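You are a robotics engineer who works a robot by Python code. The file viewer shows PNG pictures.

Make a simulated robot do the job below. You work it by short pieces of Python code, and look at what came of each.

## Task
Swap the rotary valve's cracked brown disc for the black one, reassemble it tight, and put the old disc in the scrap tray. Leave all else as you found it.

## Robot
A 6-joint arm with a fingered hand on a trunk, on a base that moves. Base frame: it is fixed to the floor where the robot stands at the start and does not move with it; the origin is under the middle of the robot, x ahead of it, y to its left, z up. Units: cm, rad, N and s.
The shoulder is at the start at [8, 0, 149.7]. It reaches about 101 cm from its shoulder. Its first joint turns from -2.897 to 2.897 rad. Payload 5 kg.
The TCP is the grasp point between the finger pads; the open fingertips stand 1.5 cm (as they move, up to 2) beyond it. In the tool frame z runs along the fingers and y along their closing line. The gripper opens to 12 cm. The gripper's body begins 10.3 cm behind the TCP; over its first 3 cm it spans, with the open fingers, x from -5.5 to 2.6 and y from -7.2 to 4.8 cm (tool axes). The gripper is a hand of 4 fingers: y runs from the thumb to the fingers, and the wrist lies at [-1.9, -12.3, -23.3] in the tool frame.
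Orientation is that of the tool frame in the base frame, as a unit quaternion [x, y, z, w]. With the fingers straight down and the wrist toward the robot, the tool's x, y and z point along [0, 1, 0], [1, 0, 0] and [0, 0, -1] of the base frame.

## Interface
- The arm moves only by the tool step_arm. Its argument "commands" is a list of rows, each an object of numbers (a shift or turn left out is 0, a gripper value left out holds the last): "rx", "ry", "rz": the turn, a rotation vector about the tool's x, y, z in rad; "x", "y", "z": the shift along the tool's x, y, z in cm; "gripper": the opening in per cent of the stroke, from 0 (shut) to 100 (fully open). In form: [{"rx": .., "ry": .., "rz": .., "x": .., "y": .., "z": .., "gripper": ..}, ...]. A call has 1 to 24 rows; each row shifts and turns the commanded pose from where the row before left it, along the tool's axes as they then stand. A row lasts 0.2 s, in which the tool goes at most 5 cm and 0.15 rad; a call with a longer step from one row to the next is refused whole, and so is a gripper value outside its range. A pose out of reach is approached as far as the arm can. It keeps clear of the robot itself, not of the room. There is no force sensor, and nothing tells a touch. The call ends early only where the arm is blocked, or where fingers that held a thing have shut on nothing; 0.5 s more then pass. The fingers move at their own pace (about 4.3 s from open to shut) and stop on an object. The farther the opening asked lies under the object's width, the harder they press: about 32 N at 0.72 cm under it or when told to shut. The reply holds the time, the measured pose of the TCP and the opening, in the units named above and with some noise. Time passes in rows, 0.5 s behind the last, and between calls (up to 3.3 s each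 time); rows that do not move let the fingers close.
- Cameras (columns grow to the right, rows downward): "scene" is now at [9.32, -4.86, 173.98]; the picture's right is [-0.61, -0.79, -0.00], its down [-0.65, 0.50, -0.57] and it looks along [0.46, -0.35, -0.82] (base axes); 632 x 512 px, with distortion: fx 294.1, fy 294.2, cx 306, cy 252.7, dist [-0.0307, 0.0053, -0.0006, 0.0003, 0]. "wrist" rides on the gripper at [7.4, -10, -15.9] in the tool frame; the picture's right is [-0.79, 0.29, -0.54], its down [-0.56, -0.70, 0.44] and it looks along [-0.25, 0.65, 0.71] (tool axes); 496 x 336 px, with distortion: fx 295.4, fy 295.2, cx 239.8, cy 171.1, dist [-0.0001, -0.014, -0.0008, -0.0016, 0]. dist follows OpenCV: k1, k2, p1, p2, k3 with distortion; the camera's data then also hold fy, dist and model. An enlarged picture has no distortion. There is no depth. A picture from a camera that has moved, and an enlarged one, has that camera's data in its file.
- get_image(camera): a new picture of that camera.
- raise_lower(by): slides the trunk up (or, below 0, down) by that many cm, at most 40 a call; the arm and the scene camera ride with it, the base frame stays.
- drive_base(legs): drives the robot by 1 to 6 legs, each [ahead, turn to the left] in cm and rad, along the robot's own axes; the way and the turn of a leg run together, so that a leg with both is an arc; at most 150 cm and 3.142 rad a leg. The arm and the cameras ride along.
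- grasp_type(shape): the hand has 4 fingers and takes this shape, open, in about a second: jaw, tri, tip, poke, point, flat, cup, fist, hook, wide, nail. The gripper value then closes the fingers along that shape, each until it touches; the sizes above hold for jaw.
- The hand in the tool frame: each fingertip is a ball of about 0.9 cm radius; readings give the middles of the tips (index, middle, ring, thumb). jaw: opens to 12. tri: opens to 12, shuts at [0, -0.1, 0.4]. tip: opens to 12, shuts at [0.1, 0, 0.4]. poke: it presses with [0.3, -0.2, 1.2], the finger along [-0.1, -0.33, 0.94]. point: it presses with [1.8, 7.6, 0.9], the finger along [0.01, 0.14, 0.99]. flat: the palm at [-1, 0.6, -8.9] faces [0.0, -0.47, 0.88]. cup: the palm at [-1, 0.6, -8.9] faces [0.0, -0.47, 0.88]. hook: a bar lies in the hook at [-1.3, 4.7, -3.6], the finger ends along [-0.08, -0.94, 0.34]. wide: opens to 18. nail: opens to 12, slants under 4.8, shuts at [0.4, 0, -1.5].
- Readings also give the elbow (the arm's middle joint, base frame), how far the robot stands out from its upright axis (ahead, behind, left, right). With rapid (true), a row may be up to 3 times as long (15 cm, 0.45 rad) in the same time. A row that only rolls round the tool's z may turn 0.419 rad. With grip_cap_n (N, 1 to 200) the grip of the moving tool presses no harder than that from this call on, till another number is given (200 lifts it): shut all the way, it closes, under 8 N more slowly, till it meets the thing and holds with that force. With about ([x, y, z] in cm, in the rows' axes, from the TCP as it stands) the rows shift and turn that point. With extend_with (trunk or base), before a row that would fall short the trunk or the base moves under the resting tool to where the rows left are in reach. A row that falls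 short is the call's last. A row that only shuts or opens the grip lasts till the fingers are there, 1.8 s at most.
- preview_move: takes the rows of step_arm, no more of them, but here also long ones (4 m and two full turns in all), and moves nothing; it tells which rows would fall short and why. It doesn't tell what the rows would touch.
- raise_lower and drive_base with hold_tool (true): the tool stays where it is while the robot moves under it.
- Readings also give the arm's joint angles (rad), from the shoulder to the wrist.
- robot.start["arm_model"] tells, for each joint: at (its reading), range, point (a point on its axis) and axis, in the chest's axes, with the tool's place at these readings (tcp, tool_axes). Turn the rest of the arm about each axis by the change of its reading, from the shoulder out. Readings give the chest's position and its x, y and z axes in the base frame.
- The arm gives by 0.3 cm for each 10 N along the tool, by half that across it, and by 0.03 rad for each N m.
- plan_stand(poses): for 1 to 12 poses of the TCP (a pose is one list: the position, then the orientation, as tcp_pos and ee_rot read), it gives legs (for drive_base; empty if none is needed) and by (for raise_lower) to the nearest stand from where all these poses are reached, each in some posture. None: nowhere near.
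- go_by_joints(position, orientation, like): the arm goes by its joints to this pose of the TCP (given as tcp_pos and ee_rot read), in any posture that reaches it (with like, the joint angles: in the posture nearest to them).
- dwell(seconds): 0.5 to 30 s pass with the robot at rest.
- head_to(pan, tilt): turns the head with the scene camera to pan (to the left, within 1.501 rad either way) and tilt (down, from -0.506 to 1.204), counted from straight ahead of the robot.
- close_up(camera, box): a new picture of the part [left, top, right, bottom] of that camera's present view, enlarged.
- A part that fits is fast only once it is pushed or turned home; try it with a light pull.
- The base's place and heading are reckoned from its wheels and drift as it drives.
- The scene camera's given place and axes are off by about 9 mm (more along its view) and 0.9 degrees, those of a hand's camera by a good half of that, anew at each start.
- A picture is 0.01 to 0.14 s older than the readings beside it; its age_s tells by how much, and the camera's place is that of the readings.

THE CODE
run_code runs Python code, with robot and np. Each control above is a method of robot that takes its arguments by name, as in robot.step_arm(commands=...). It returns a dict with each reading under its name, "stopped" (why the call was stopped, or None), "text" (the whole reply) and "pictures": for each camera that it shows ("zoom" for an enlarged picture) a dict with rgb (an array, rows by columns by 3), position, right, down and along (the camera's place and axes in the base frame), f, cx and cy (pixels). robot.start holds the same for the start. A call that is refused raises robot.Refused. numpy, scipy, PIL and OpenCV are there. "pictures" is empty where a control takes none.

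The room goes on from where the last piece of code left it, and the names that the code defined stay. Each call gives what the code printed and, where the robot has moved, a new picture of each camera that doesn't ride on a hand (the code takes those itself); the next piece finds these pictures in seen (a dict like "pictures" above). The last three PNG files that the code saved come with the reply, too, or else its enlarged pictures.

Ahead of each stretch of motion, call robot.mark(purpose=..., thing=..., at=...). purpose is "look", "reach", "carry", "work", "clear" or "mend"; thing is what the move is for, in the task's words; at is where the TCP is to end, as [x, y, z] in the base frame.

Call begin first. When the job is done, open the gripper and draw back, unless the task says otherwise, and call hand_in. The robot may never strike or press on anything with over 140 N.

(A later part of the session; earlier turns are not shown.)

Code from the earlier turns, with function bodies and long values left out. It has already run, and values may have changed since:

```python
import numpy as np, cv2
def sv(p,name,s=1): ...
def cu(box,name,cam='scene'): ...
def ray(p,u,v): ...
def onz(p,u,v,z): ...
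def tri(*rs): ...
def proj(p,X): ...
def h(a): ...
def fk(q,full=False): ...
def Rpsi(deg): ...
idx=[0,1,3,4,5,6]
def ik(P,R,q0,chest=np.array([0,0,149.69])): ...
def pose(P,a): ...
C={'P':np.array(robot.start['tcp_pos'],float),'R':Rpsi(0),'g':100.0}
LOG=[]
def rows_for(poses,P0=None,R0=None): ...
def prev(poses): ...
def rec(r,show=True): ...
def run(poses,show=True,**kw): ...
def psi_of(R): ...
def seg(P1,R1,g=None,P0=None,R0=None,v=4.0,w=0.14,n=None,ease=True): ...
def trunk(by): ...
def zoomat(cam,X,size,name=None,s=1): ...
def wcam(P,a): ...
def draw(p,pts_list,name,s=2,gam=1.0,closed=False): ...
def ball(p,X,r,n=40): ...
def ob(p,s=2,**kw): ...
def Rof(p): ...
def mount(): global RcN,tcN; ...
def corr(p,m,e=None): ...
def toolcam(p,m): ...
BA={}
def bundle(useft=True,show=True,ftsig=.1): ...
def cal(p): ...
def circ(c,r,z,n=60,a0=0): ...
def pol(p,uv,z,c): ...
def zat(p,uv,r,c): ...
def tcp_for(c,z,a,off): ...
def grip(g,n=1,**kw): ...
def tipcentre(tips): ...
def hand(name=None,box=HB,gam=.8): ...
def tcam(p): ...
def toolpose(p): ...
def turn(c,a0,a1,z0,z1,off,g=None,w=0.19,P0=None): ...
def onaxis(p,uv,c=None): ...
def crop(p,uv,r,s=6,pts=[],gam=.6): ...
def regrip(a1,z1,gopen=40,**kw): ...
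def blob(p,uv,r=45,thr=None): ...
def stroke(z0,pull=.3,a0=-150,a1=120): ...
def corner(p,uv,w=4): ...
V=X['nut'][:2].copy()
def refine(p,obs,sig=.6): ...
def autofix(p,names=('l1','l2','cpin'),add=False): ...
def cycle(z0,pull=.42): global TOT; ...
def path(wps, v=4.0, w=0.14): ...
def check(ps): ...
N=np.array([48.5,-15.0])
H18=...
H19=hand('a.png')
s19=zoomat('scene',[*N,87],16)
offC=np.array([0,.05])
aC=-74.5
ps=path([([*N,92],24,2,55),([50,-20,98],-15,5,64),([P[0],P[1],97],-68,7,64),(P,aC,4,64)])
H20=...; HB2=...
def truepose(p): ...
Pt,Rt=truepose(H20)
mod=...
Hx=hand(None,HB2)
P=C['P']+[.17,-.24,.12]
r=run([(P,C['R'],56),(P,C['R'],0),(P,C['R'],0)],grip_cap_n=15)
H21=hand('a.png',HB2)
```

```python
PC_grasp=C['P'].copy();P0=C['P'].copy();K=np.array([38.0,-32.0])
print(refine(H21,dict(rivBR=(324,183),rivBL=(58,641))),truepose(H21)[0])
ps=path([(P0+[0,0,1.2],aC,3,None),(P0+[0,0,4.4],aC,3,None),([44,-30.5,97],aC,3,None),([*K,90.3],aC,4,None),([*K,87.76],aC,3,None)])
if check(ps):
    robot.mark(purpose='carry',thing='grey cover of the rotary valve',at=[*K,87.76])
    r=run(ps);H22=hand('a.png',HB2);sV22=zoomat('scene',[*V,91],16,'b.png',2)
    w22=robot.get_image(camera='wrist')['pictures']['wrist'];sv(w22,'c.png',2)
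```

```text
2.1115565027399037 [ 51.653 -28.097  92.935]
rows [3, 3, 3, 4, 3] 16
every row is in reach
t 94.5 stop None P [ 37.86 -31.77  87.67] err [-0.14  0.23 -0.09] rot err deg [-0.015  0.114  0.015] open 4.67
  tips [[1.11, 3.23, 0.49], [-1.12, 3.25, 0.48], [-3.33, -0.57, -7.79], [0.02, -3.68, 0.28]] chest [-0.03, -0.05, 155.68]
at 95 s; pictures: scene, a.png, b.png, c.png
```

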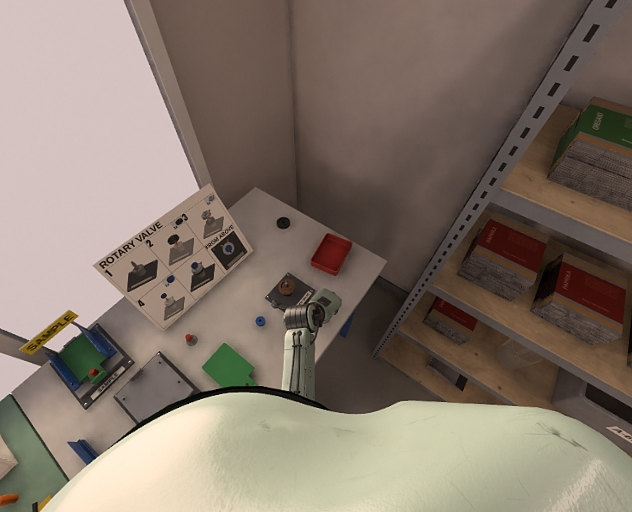

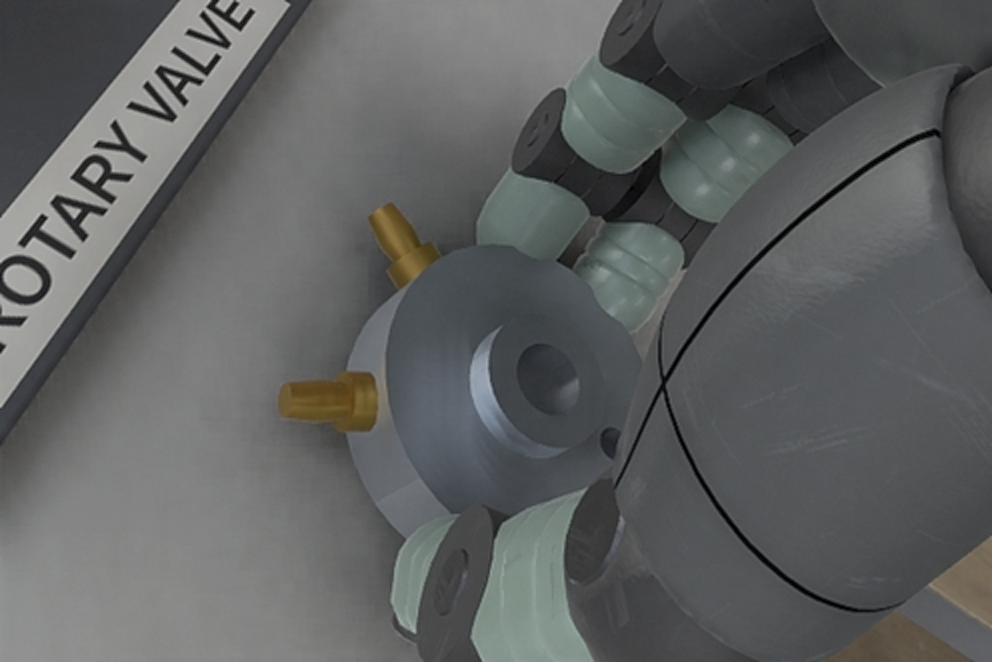

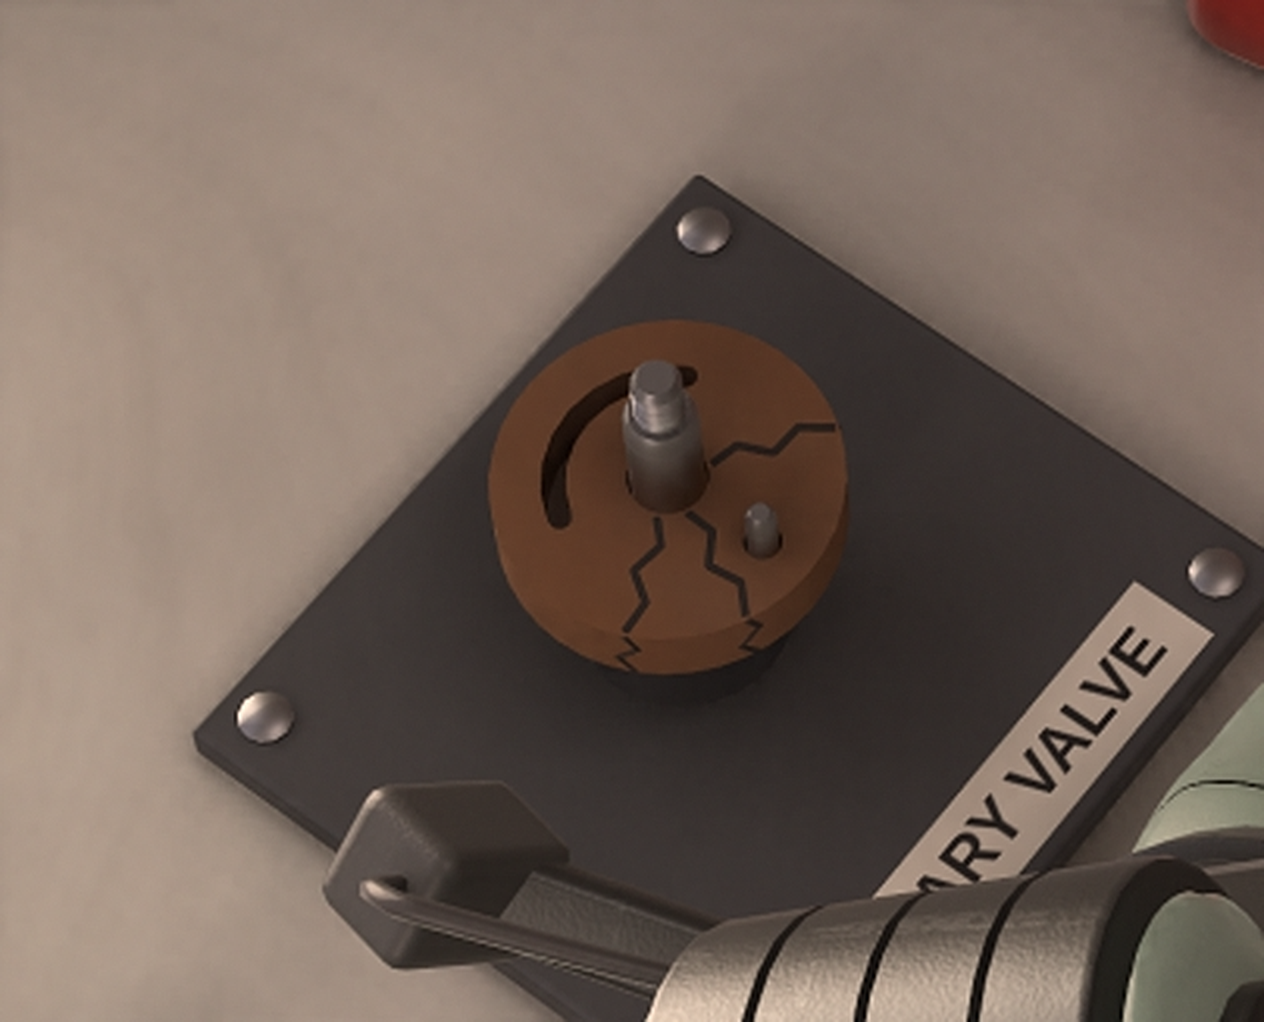

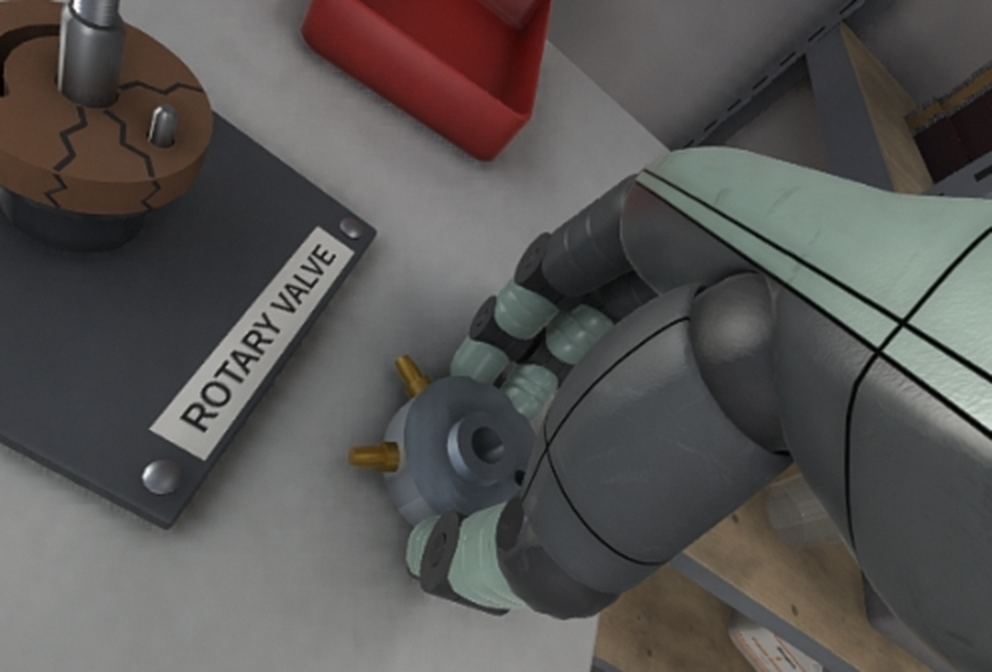

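```python
wP22=zoomat('wrist',[*V,91.5],7)
PK=C['P'].copy()
robot.mark(purpose='clear',thing='grey cover of the rotary valve',at=[*K,92])
r=grip(64);H23=hand('a.png',HB2);wL23=zoomat('wrist',[43,-30,87],16)
ERR=np.array([-.2,.26,-.03])
P=tcp_for(V,91.17,aC,offC)-ERR
ps=path([([*K,92],aC,2,None),([44,-30.5,97.3],aC,3,None),([P[0],P[1],96.3],aC,3,None),(P,aC,4,None)])
robot.mark(purpose='reach',thing='cracked brown disc',at=P.tolist())
r=run(ps);H24=hand('b.png',HB2)
sT=zoomat('scene',[54,-52,88],20,'c.png',2)
```

```text
t 96.1 stop None P [ 37.84 -31.77  87.64] err [-0.16  0.23 -0.12] rot err deg [0.083 0.243 0.015] open 7.82
  tips [[1.18, 4.76, 0.5], [-1.13, 4.64, 0.43], [-3.36, -0.89, -6.58], [0.01, -4.87, 0.37]] chest [-0.02, -0.07, 155.68]
rows [2, 3, 3, 4] 12
t 99.0 stop None P [ 51.87 -28.21  91.14] err [-0.033  0.158 -0.06 ] rot err deg [0.083 0.243 0.015] open 7.87
  tips [[1.25, 4.8, 0.54], [-1.13, 4.64, 0.43], [-3.36, -0.89, -6.58], [0.01, -4.87, 0.37]] chest [-0.01, -0.07, 155.68]
at 99 s; pictures: scene, a.png, b.png, c.png
```

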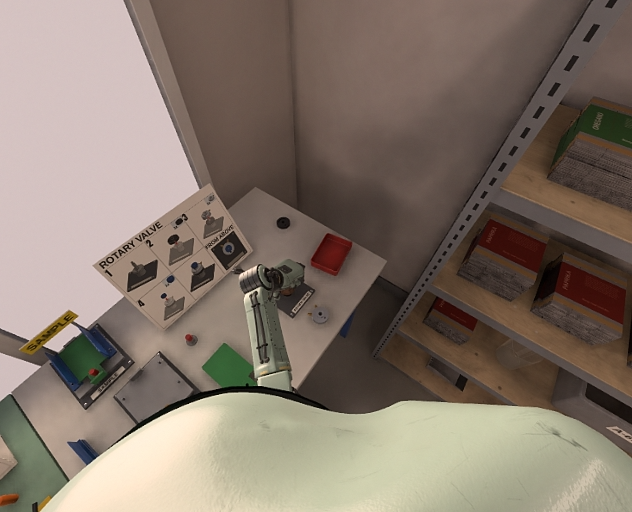

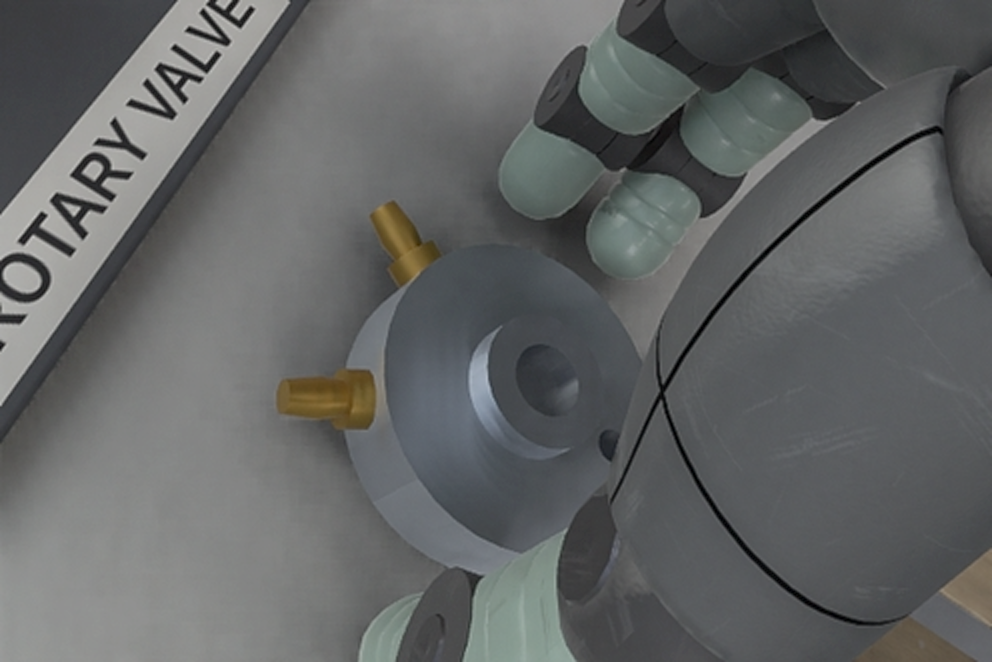

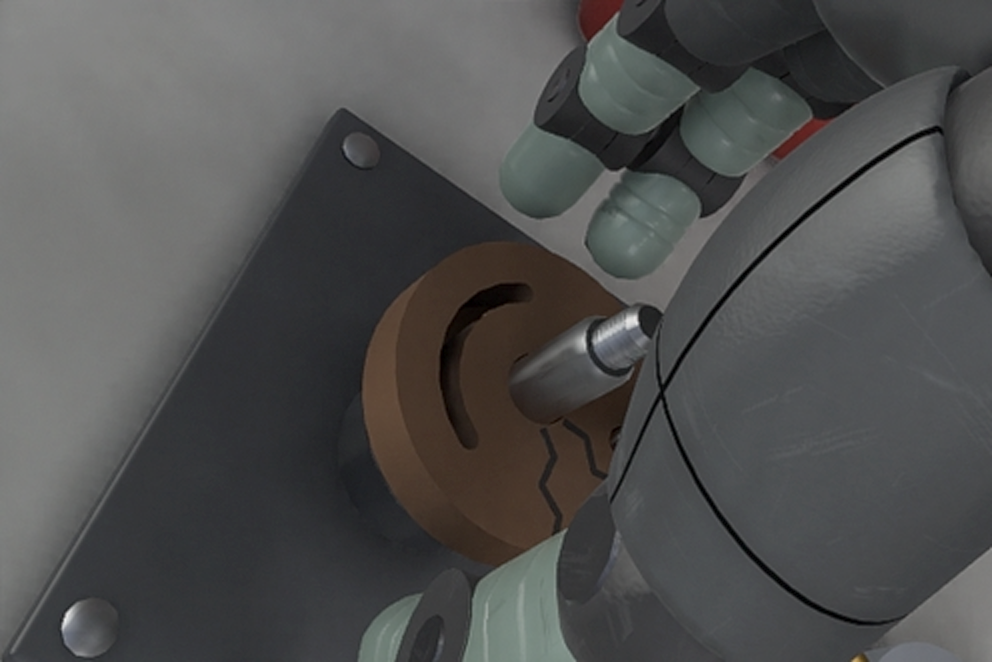

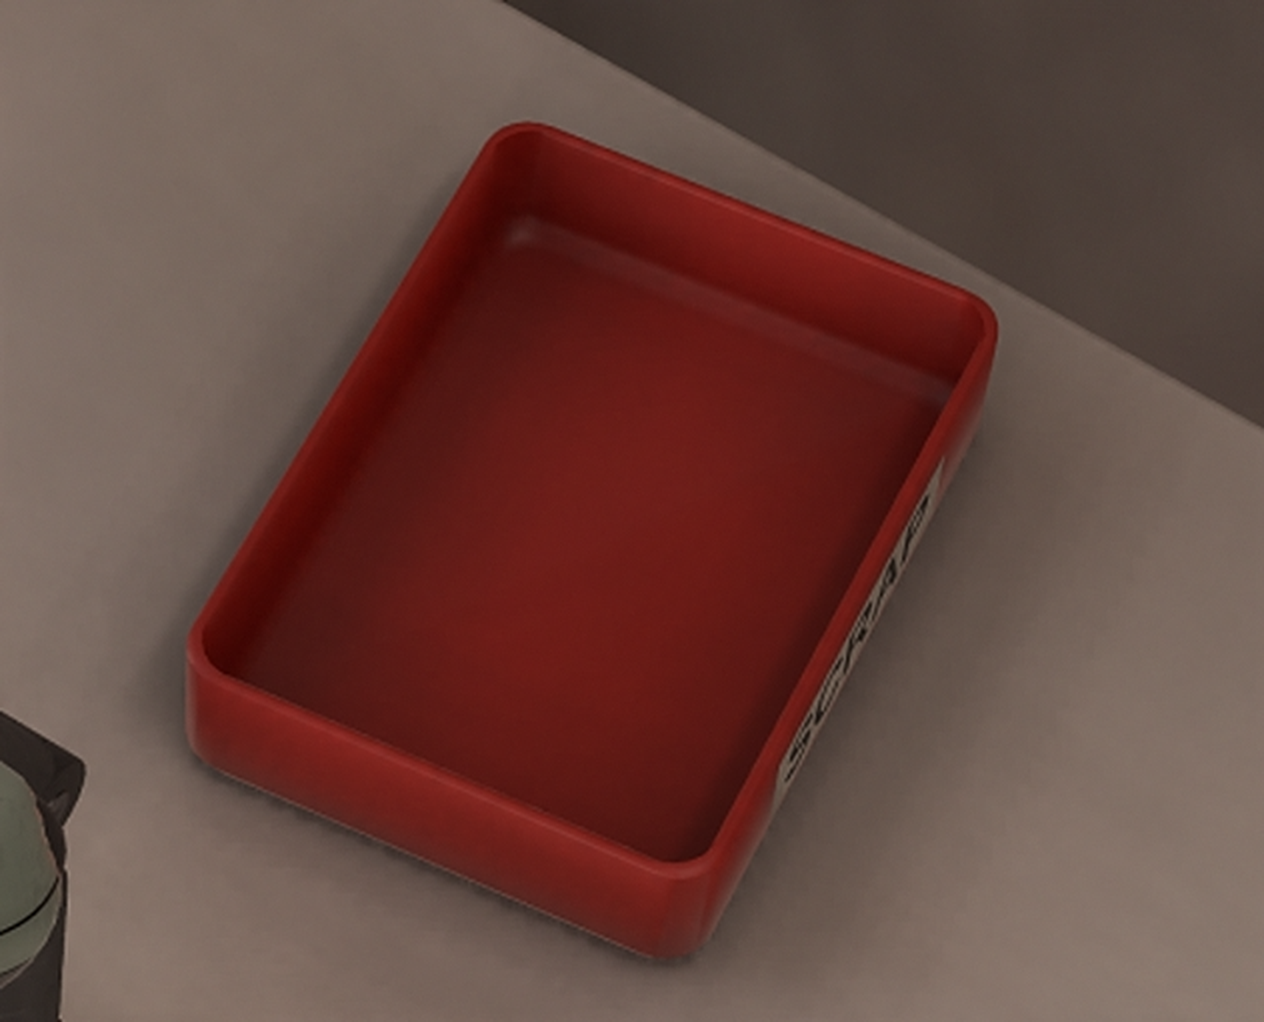

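```python
print(refine(H24,dict(rivBR=(361,150),rivBL=(90,627))));Pt,Rt=truepose(H24);print(Pt,Rt.T@(np.r_[V,91.25]-Pt))
r=grip(0,2);print(tipcentre(r['fingertips']));H25=hand('a.png',HB2)
b=onz(cal(sT),*h((670,958)),86.0);print(b,onaxis(sT,(678,876),b[:2]))
T4=np.array([onz(cal(sT),*h(a),89.0) for a in [(505,112),(1010,300),(700,888),(180,660)]]);print(T4,T4.mean(0),[np.linalg.norm(T4[i]-T4[i-1]) for i in range(4)])
v=T4[0]-T4[3]+T4[1]-T4[2];print(np.degrees(np.arctan2(v[1],v[0])))
sv(wP22,'b.png',2)
```

```text
1.547709475945646
[ 51.783 -28.116  91.094] [-0.075  0.02  -0.156]
t 101.3 stop None P [ 51.98 -28.17  91.03] err [ 0.077  0.198 -0.17 ] rot err deg [0.083 0.243 0.015] open 4.54
  tips [[1.3, 3.07, 0.52], [-1.16, 3.14, 0.5], [-3.25, -0.83, -7.45], [-0.01, -3.64, 0.31]] chest [-0.01, -0.09, 155.68]
(array([-0.023, -0.155]), np.float64(3.4853895768932586))
[ 46.534 -46.025  86.   ] (array([ 46.563, -45.999,  89.002]), [np.float64(0.03894825618071545), np.float64(0.03894825618071243)])
[[ 62.277 -54.97   89.   ]
 [ 52.535 -59.778  89.   ]
 [ 46.151 -46.125  89.   ]
 [ 55.96  -41.664  89.   ]] [ 54.231 -50.634  89.   ] [np.float64(14.729059177153886), np.float64(10.86388692307715), np.float64(15.071690981257069), np.float64(10.775364514149791)]
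-64.77325158804153
at 101 s; pictures: scene, a.png, b.png
```

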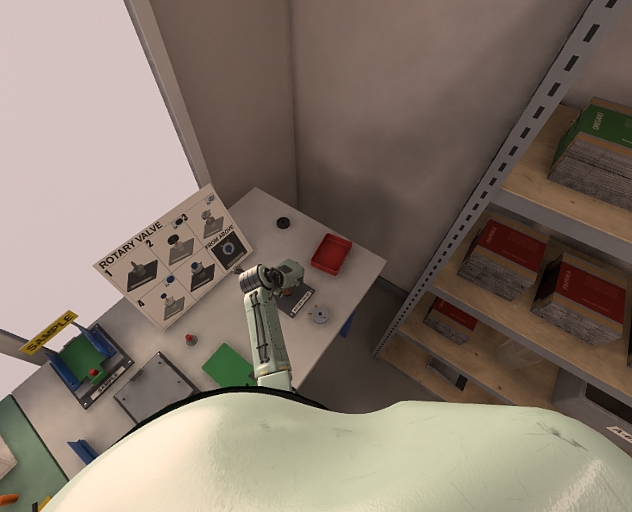

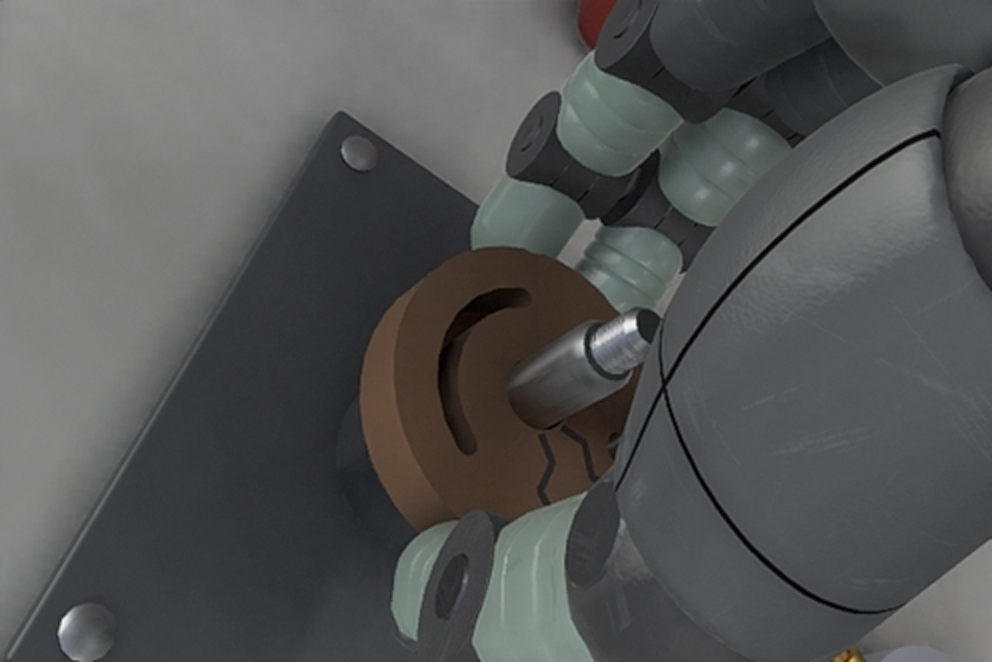

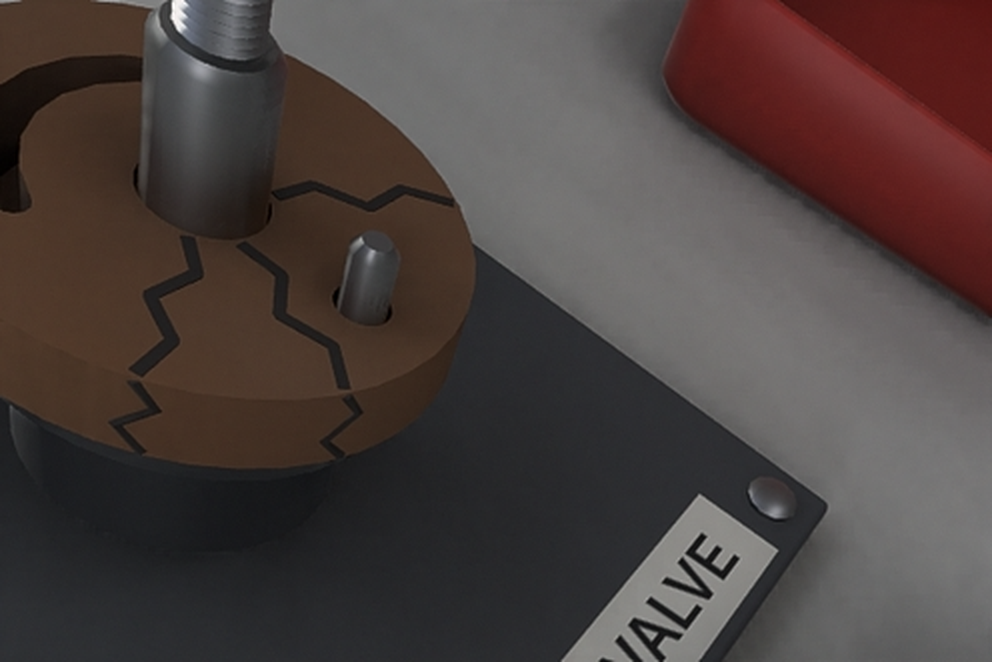

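```python
P0=C['P'].copy();TC=np.array([54.3,-50.8])
ps=path([(P0+[0,0,1.5],aC,3,None),(P0+[0,0,5.6],aC,4,None),([53.5,-43,96.3],-68,4,None),([*TC,91.8],-65,3,None),([*TC,87.9],-65,4,None)])
if check(ps):
    robot.mark(purpose='carry',thing='cracked brown disc to the scrap tray',at=[*TC,87.9])
    r=run(ps);H26=hand('a.png',HB2);sV26=zoomat('scene',[*V,91],16,'b.png',2)
    w26=robot.get_image(camera='wrist')['pictures']['wrist'];sv(w26,'c.png',2)
```

```text
rows [3, 4, 5, 3, 4] 19
every row is in reach
t 105.6 stop None P [ 54.31 -50.62  87.85] err [ 0.01  0.18 -0.05] rot err deg [ 0.137 -0.087  0.182] open 4.63
  tips [[1.11, 2.93, 0.5], [-1.21, 3.19, 0.51], [-3.35, -0.51, -7.82], [-0.14, -3.7, 0.23]] chest [-0.01, -0.08, 155.68]
at 106 s; pictures: scene, a.png, b.png, c.png
```

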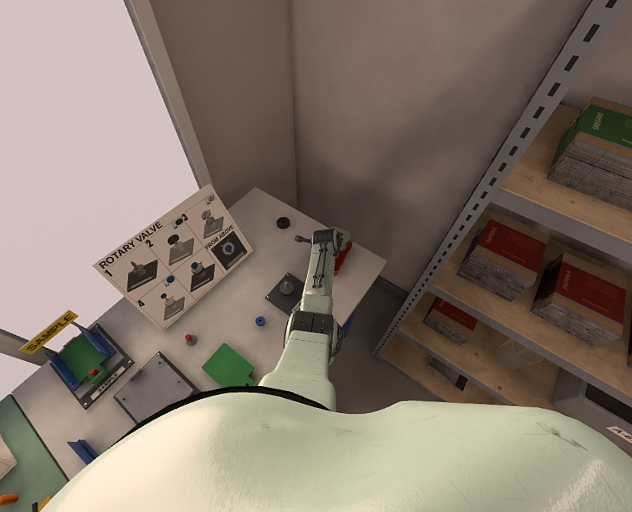

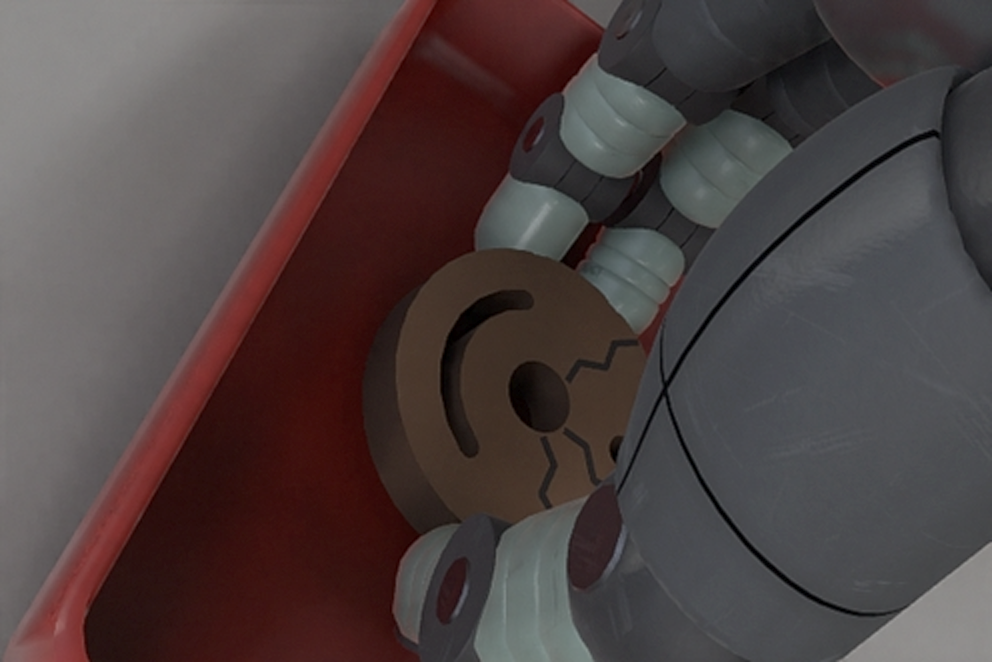

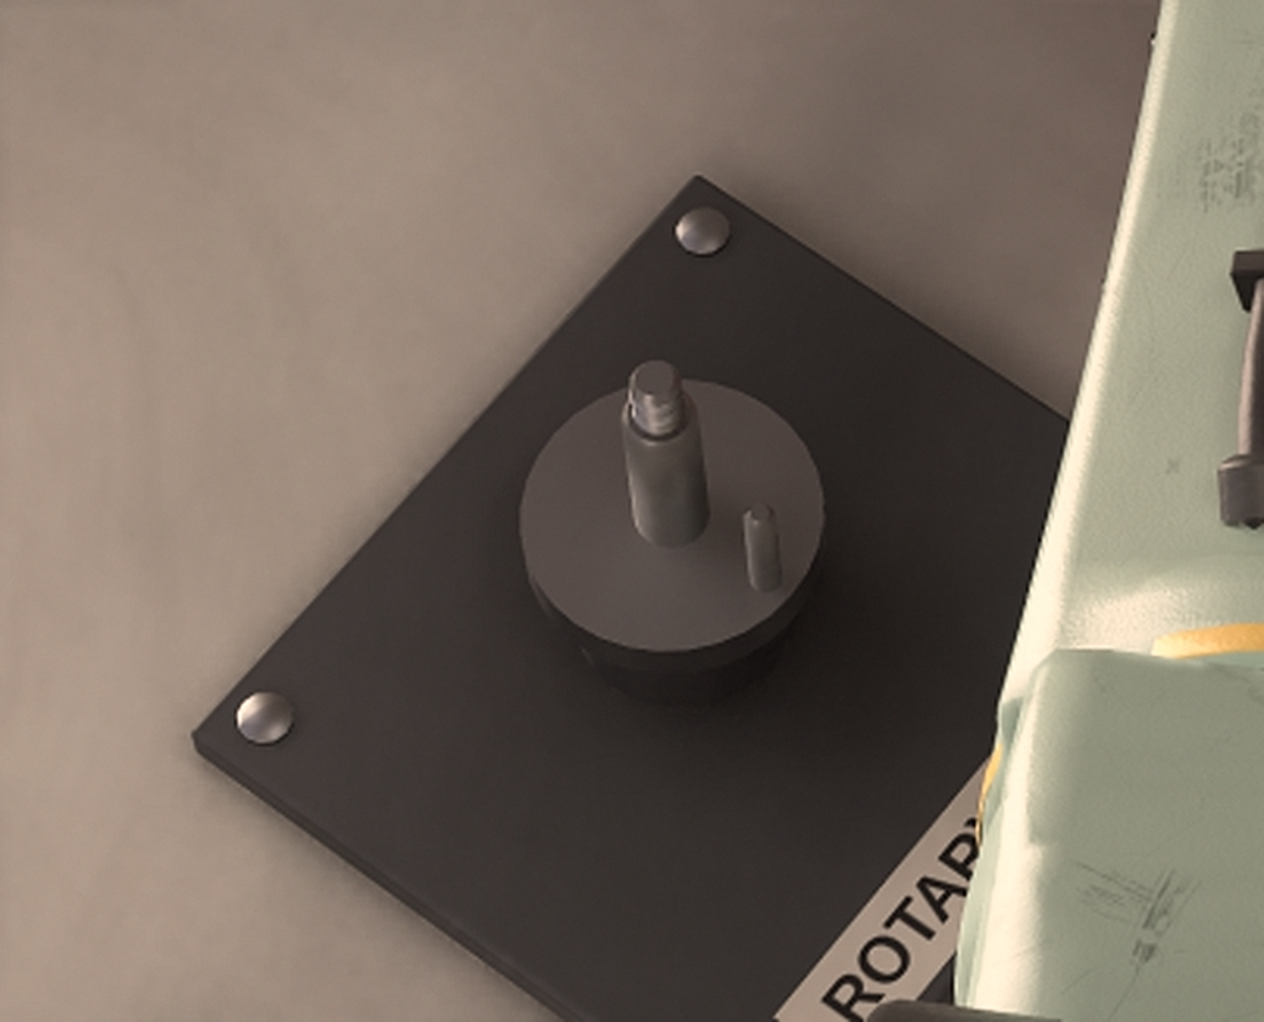

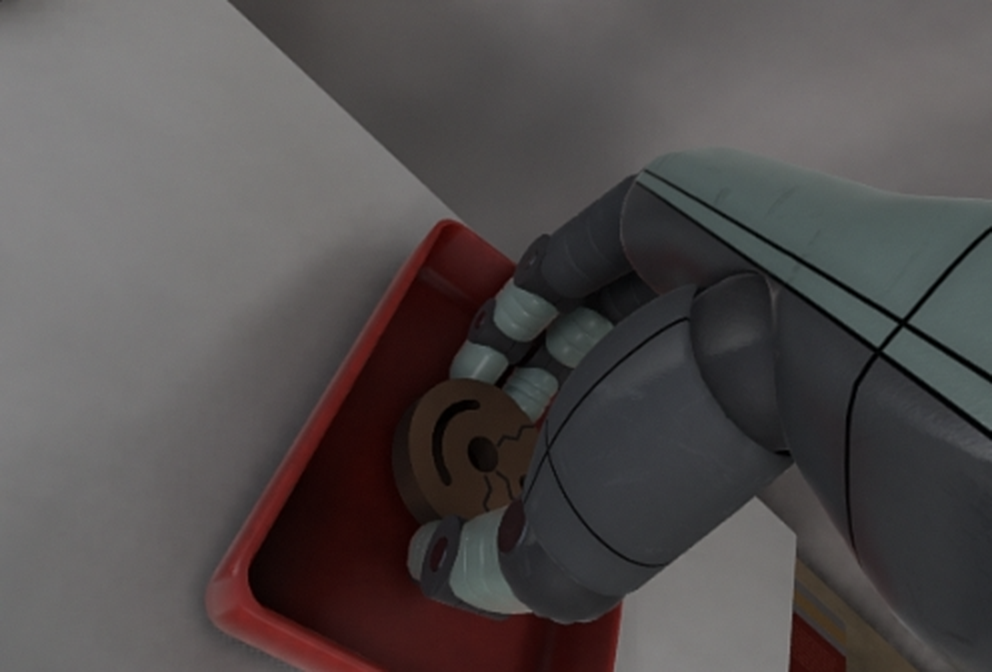

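```python
robot.mark(purpose='clear',thing='cracked brown disc in the scrap tray',at=[*TC,92])
r=grip(55);H27=hand('a.png',HB2)
D=BA['X']['dc'][:2].copy()
for dz in (-24,-26,-28,-30):
    ch=np.array([0,-.07,155.68+dz])
    for a in (-50,-35,-20):
        q,e=ik(np.r_[D,87.45],Rpsi(a),r['joint angles'],ch);print(dz,a,q[idx],round(e,2),fk(q,True)[2][3]+ch)
ps=path([([*TC,91.8],-63,2,None),([60.5,-49.3,94],-52,3,64)])
if check(ps):
    robot.mark(purpose='reach',thing='black disc',at=[*D,87.5])
    r=run(ps);wD28=zoomat('wrist',[*D,87],9,'b.png',2)
    q,e=ik(C['P'],C['R'],r['joint angles'],np.array([0,0,127.7]));print(q,e,fk(q,True)[2][3]+[0,0,127.7])
```

```text
t 107.1 stop None P [ 54.32 -50.65  87.83] err [ 0.02  0.15 -0.07] rot err deg [ 0.137 -0.087  0.07 ] open 6.68
  tips [[1.12, 4.19, 0.53], [-1.13, 4.26, 0.39], [-3.22, -0.79, -6.66], [0.02, -4.25, 0.32]] chest [-0.02, -0.08, 155.68]
-24 -50 [ 0.544  1.08   0.453 -0.245 -0.927  0.414] 0.0 [ 40.269 -19.586 115.911]
-24 -35 [ 0.59   1.074  0.465 -0.016 -0.893  0.027] 0.0 [ 39.271 -20.981 115.692]
-24 -20 [ 0.633  1.194  0.208  0.24  -0.786 -0.399] 0.23 [ 39.662 -23.275 120.288]
-26 -50 [ 0.544  1.061  0.551 -0.232 -1.005  0.391] 0.0 [ 40.009 -19.429 113.203]
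-26 -35 [ 0.59   1.057  0.56  -0.015 -0.971  0.025] 0.0 [ 39.037 -20.824 113.043]
-26 -20 [ 0.633  1.144  0.375  0.217 -0.904 -0.364] 0.0 [ 39.164 -22.923 116.367]
-28 -50 [ 0.544  1.056  0.621 -0.223 -1.068  0.375] 0.0 [ 39.934 -19.384 111.006]
-28 -35 [ 0.59   1.052  0.628 -0.014 -1.035  0.024] 0.0 [ 38.973 -20.781 110.872]
-28 -20 [ 0.633  1.118  0.49   0.203 -0.991 -0.341] 0.0 [ 38.869 -22.707 113.349]
-30 -50 [ 0.544  1.058  0.674 -0.217 -1.122  0.361] 0.0 [ 39.967 -19.405 109.093]
-30 -35 [ 0.59   1.055  0.681 -0.014 -1.09   0.023] 0.0 [ 39.011 -20.807 108.973]
-30 -20 [ 0.633  1.111  0.563  0.195 -1.056 -0.326] 0.0 [ 38.79  -22.649 111.091]
rows [2, 3] 5
every row is in reach
t 108.5 stop None P [ 60.48 -48.97  93.92] err [-0.02  0.33 -0.08] rot err deg [-0.149  0.433  0.174] open 7.41
  tips [[1.06, 4.67, 0.48], [-1.19, 4.71, 0.31], [-3.22, -0.79, -6.66], [-0.01, -4.77, 0.36]] chest [0.0, -0.1, 155.68]
[ 0.755  0.732  0.     1.482 -0.091 -1.574  0.122] 7.838882963567381e-14 [ 29.91  -20.59  100.009]
at 109 s; pictures: scene, a.png, b.png
```

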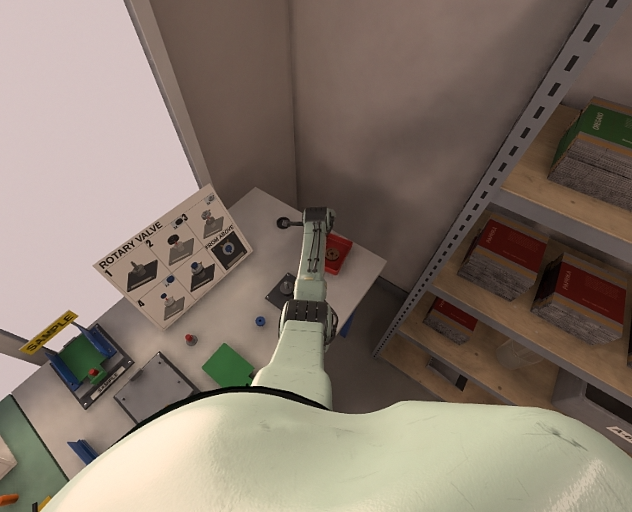

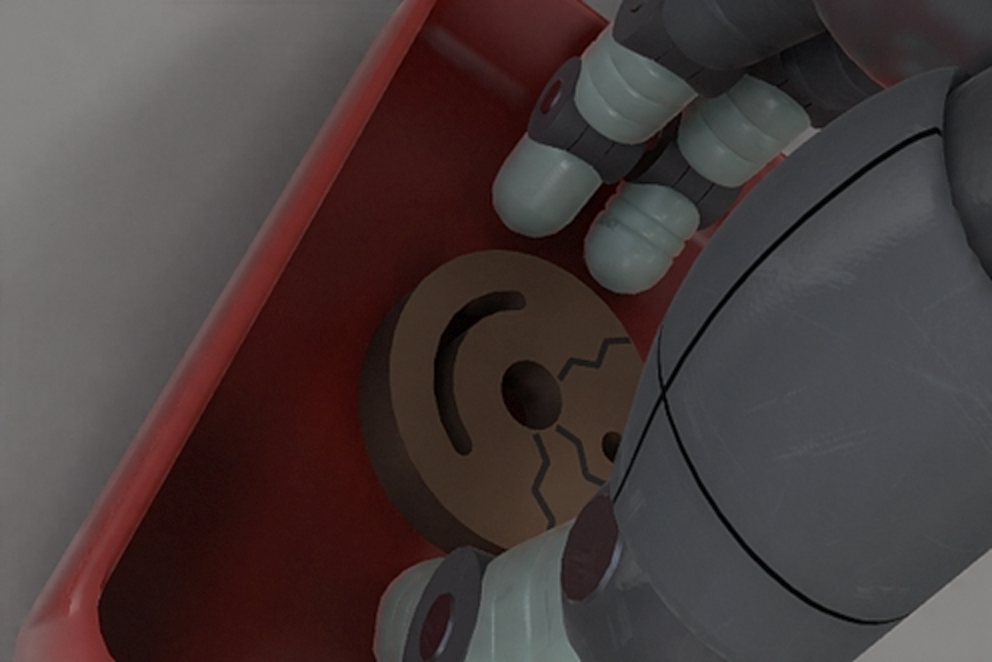

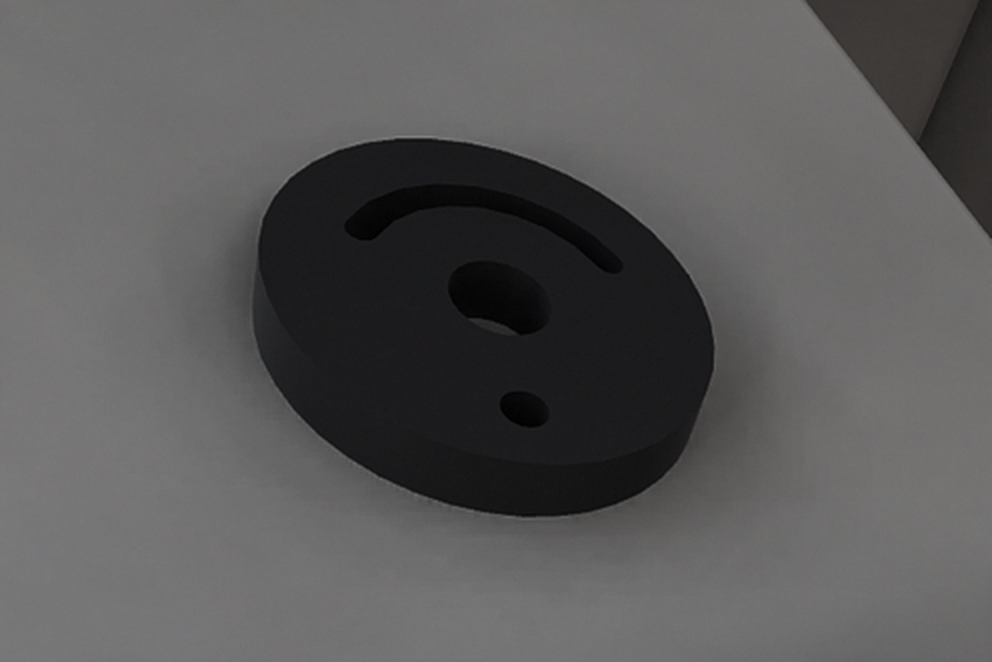

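```python
ob(wD28,dc=(499.5,298),dp=(524.5,409))
print(onz(cal(wD28),*h((499.5,298)),87.2),onz(cal(wD28),*h((524.5,409)),87.2))
r=rec(robot.raise_lower(by=-27,hold_tool=True));print(r['elbow'],r['trunk travel left (down, up)'])
assert not r['stopped'] and np.linalg.norm(np.array(r['tcp_pos'])-C['P'])<1
aD=-35
err=np.array(r['tcp_pos'])-C['P']
P=tcp_for(D,89.6,aD,offC)-err*[1,1,0]
ps=path([([74,-46.3,92.5],-39,4,None),(P,aD,3,None)])
if check(ps):
    r=run(ps);H29=hand('a.png',HB2,gam=.6);s29=zoomat('scene',[*D,88],14,'b.png',2)
```

```text
[ 78.684 -45.276  87.2  ] [ 76.804 -45.014  87.2  ]
t 112.9 stop None P [ 60.31 -48.97  93.98] err [-0.19  0.33 -0.02] rot err deg [-0.183  0.179  0.066] open 7.41
  tips [[1.06, 4.67, 0.48], [-1.19, 4.71, 0.31], [-3.22, -0.79, -6.66], [-0.01, -4.77, 0.36]] chest [0.04, 0.07, 128.76]
[29.75, -20.22, 100.83] [-56.6, 27.4]
rows [4, 3] 7
every row is in reach
t 114.7 stop None P [ 78.58 -45.    89.47] err [-0.141  0.571 -0.13 ] rot err deg [-0.212  0.407  0.181] open 7.41
  tips [[1.06, 4.67, 0.48], [-1.19, 4.71, 0.31], [-3.22, -0.79, -6.66], [-0.01, -4.77, 0.36]] chest [0.04, 0.07, 128.77]
at 115 s; pictures: scene, a.png, b.png
```

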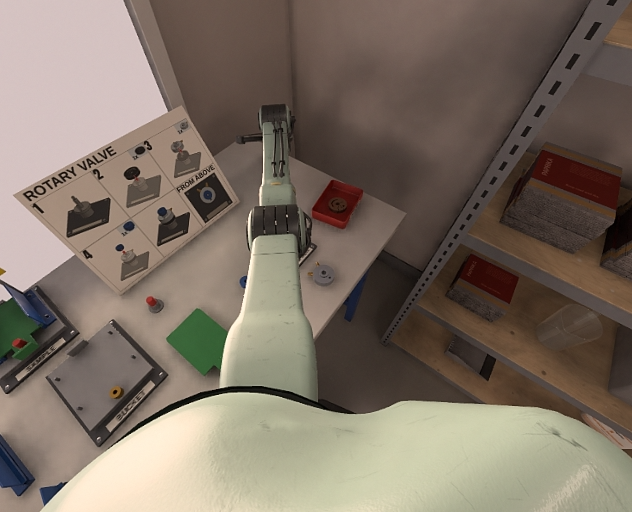

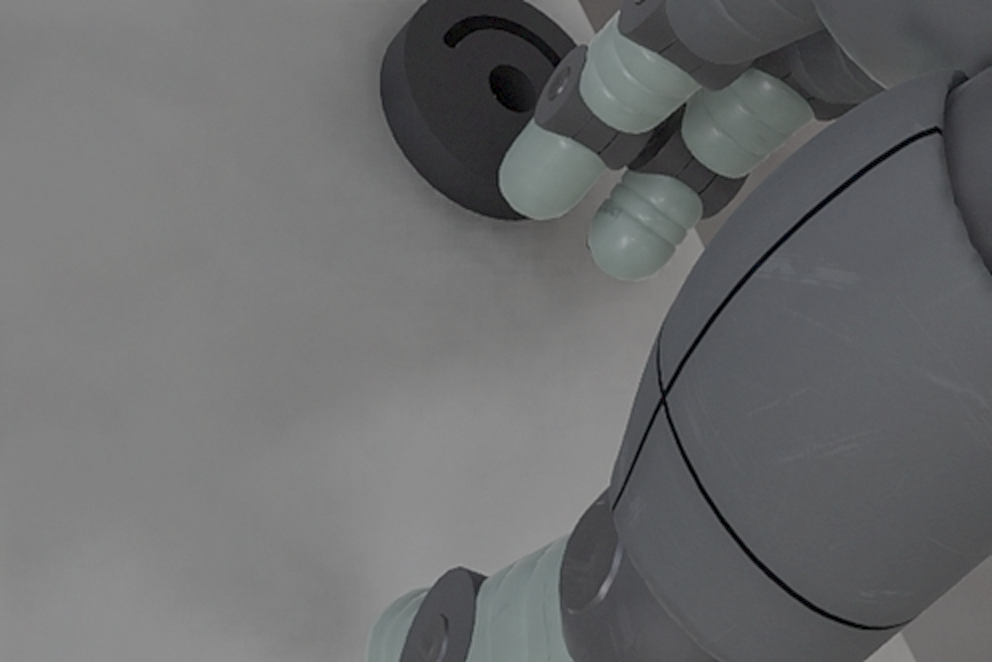

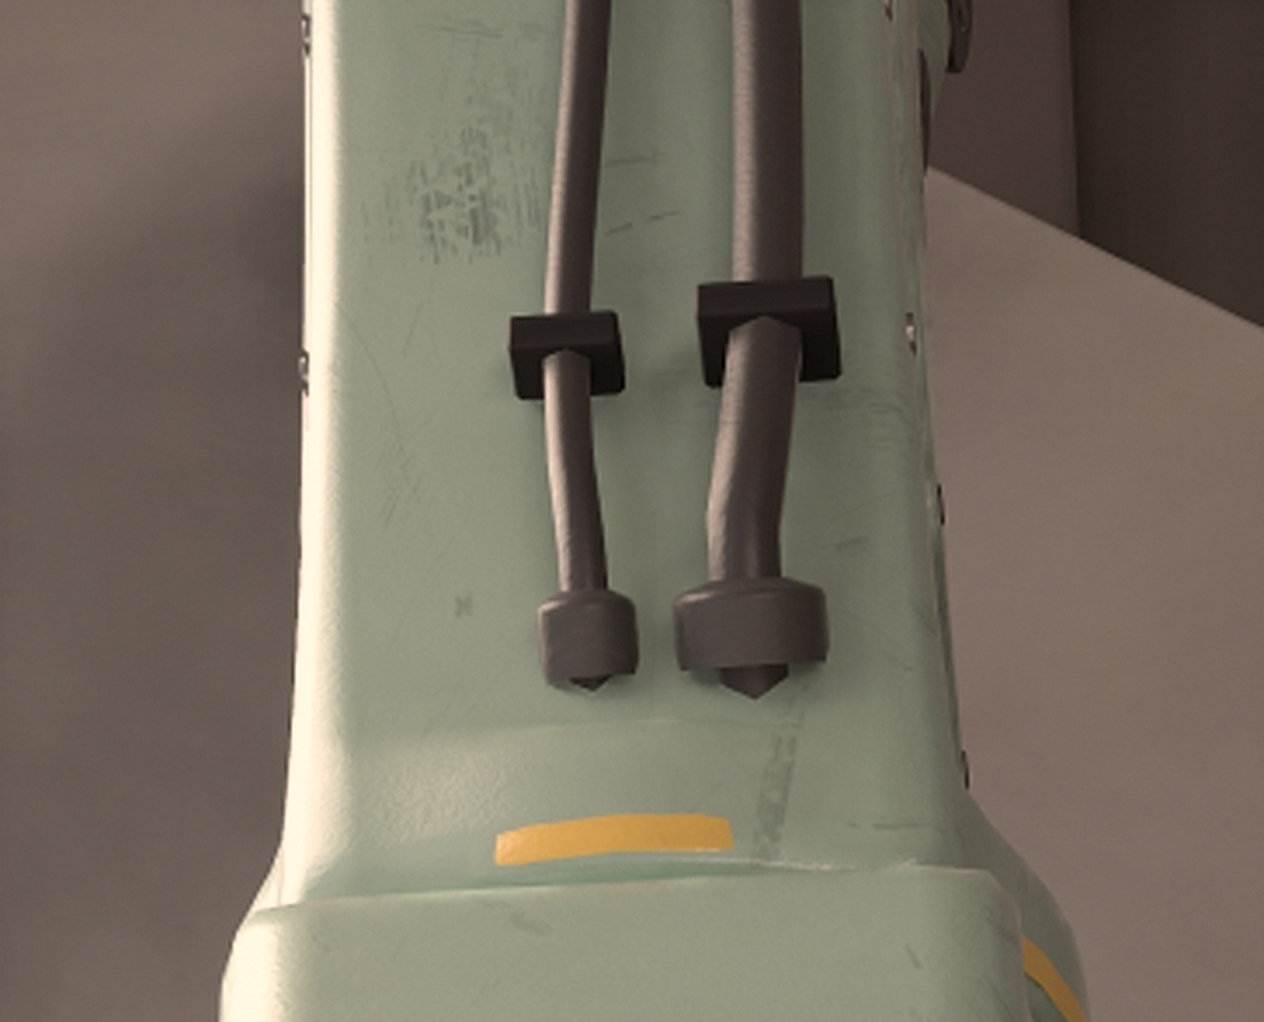

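```python
w30=robot.get_image(camera='wrist')['pictures']['wrist'];w30['k']=len(LOG)-1;w30['cam']='wrist'
draw(w30,[proj(cal(w30),circ(D,2.8,87.2))],'a.png',gam=.7)
print(toolpose(w30),toolpose(H29),H29['age_s'])
print(onz(cal(H29),*h((512,88)),87.2))
print(r['text'])
if 'wrist' in r['pictures']: sv(r['pictures']['wrist'],'b.png',2)
print([p[0] for p in ps])
```

```text
(array([ 78.489, -44.977,  89.392]), array([[ 0.57 ,  0.822, -0.003],
       [ 0.822, -0.57 , -0.002],
       [-0.003, -0.001, -1.   ]])) (array([ 78.489, -44.977,  89.392]), array([[ 0.57 ,  0.822, -0.003],
       [ 0.822, -0.57 , -0.002],
       [-0.003, -0.001, -1.   ]])) 0.034
[ 86.258 -47.933  87.2  ]
time: 114.7
tcp_pos: [78.58, -45.0, 89.47]
ee_rot: [0.886, 0.463, -0.004, 0.0]
opening: 7.41
shape: tri
fingertips: [[1.06, 4.67, 0.48], [-1.19, 4.71, 0.31], [-3.22, -0.79, -6.66], [-0.01, -4.77, 0.36]]
joint angles: [0.586, 1.051, 0.0, 0.66, -0.017, -1.068, 0.023]
elbow: [39.21, -20.57, 111.91]
joints allow a turn about the tool's z of: [0.524, -0.349]
trunk travel left (down, up): [-56.6, 27.4]
robot x, y, heading: [-0.02, 0.1, -0.004]
stands out: [85.7, 29.6, 33.8, 51.9]
chest position: [0.04, 0.07, 128.77]
chest axes: [[1.0, 0.0, -0.0001], [0.0, 1.0, 0.0002], [0.0001, -0.0002, 1.0]]
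head pan, tilt: [-0.653, 0.96]
[array([ 62.214, -48.898,  93.869]), array([ 66.195, -47.979,  93.526]), array([ 70.704, -46.97 ,  93.045]), array([ 74. , -46.3,  92.5]), array([ 76.162, -45.952,  91.503]), array([ 77.966, -45.68 ,  90.229]), array([ 78.721, -45.571,  89.6  ])]
at 115 s; pictures: a.png
```

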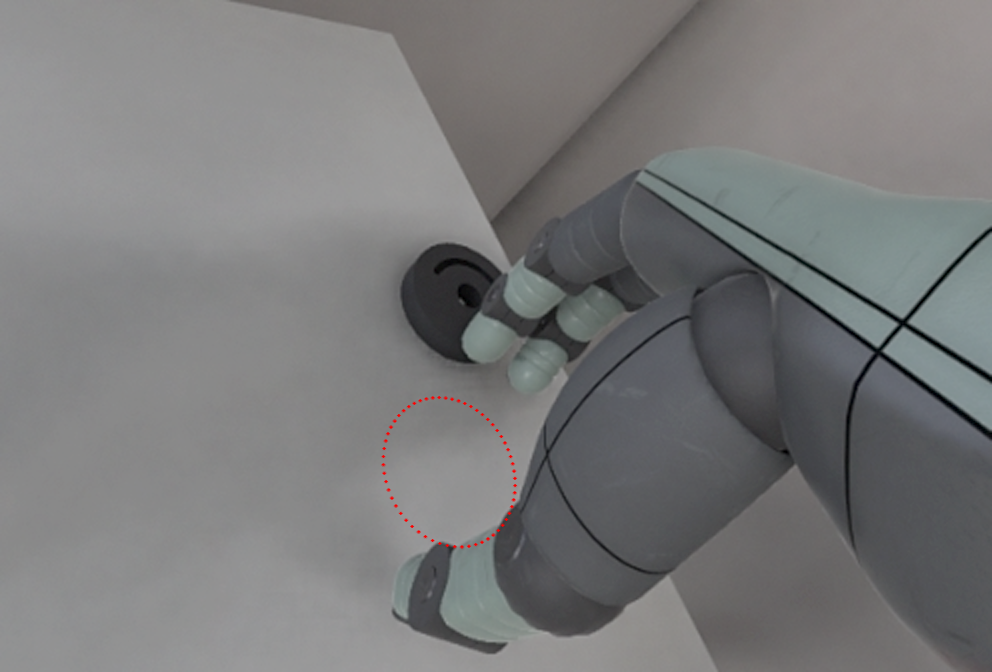

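```python
wD30=zoomat('wrist',[86.26,-47.9,87],8);draw(wD30,[proj(cal(wD30),m) for m in (circ([86.26,-47.93],2.8,87.2),circ([86.26,-47.93],2.8,86.0))],'a.png',gam=.55)
D2=np.array([86.26,-47.93])
for poses in ([pose([*D2,87.5],-35)],[pose([*D2,87.5],-35),pose([*D2,93],-35),pose([*V,96],-12)],[pose([100,-40,90],-25)],[pose([115,-20,100],-10)],[pose([130,0,110],0)]):
    print(robot.plan_stand(poses=poses)['text'].replace('\n',' '))
prev([([*D2,91],-35),([*D2,87.5],-35)])
s30=robot.get_image(camera='scene')['pictures']['scene'];s30['k']=len(LOG)-1;s30['cam']='scene';sv(s30,'b.png',2)
print([onz(cal(w30),*h(a),86) for a in [(392,35),(492,220),(705,671)]])
```

```text
legs: [[0.0, -0.321], [23.72, 0.0], [0.0, 0.321]] by: 0.0
legs: [[0.0, -0.785], [42.43, 0.0], [0.0, 0.785]] by: 20.0
legs: [[0.0, -0.785], [31.82, 0.0], [0.0, 0.785]] by: -10.0
legs: [[0.0, -0.785], [42.43, 0.0], [0.0, 0.785]] by: 0.0
legs: None by: None
would fall short: row 1, 2 (row 1: the arm is stretched; short by 5.8 cm and 0.0 rad; no clear posture reaches the last pose from here; it does with the base 20.0 cm ahead and 0.0 to the left; with extend_with the robot looks for a place from which the rows are in reach)
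fingertips at the last pose, as now bent (base frame): [[90.6, -49.2, 86.9], [89.3, -51.1, 87.0], [83.6, -49.7, 94.0], [82.2, -44.7, 87.1]]
[array([104.557, -47.863,  86.   ]), array([ 92.136, -51.667,  86.   ]), array([ 69.097, -56.886,  86.   ])]
at 115 s; pictures: scene, a.png, b.png
```

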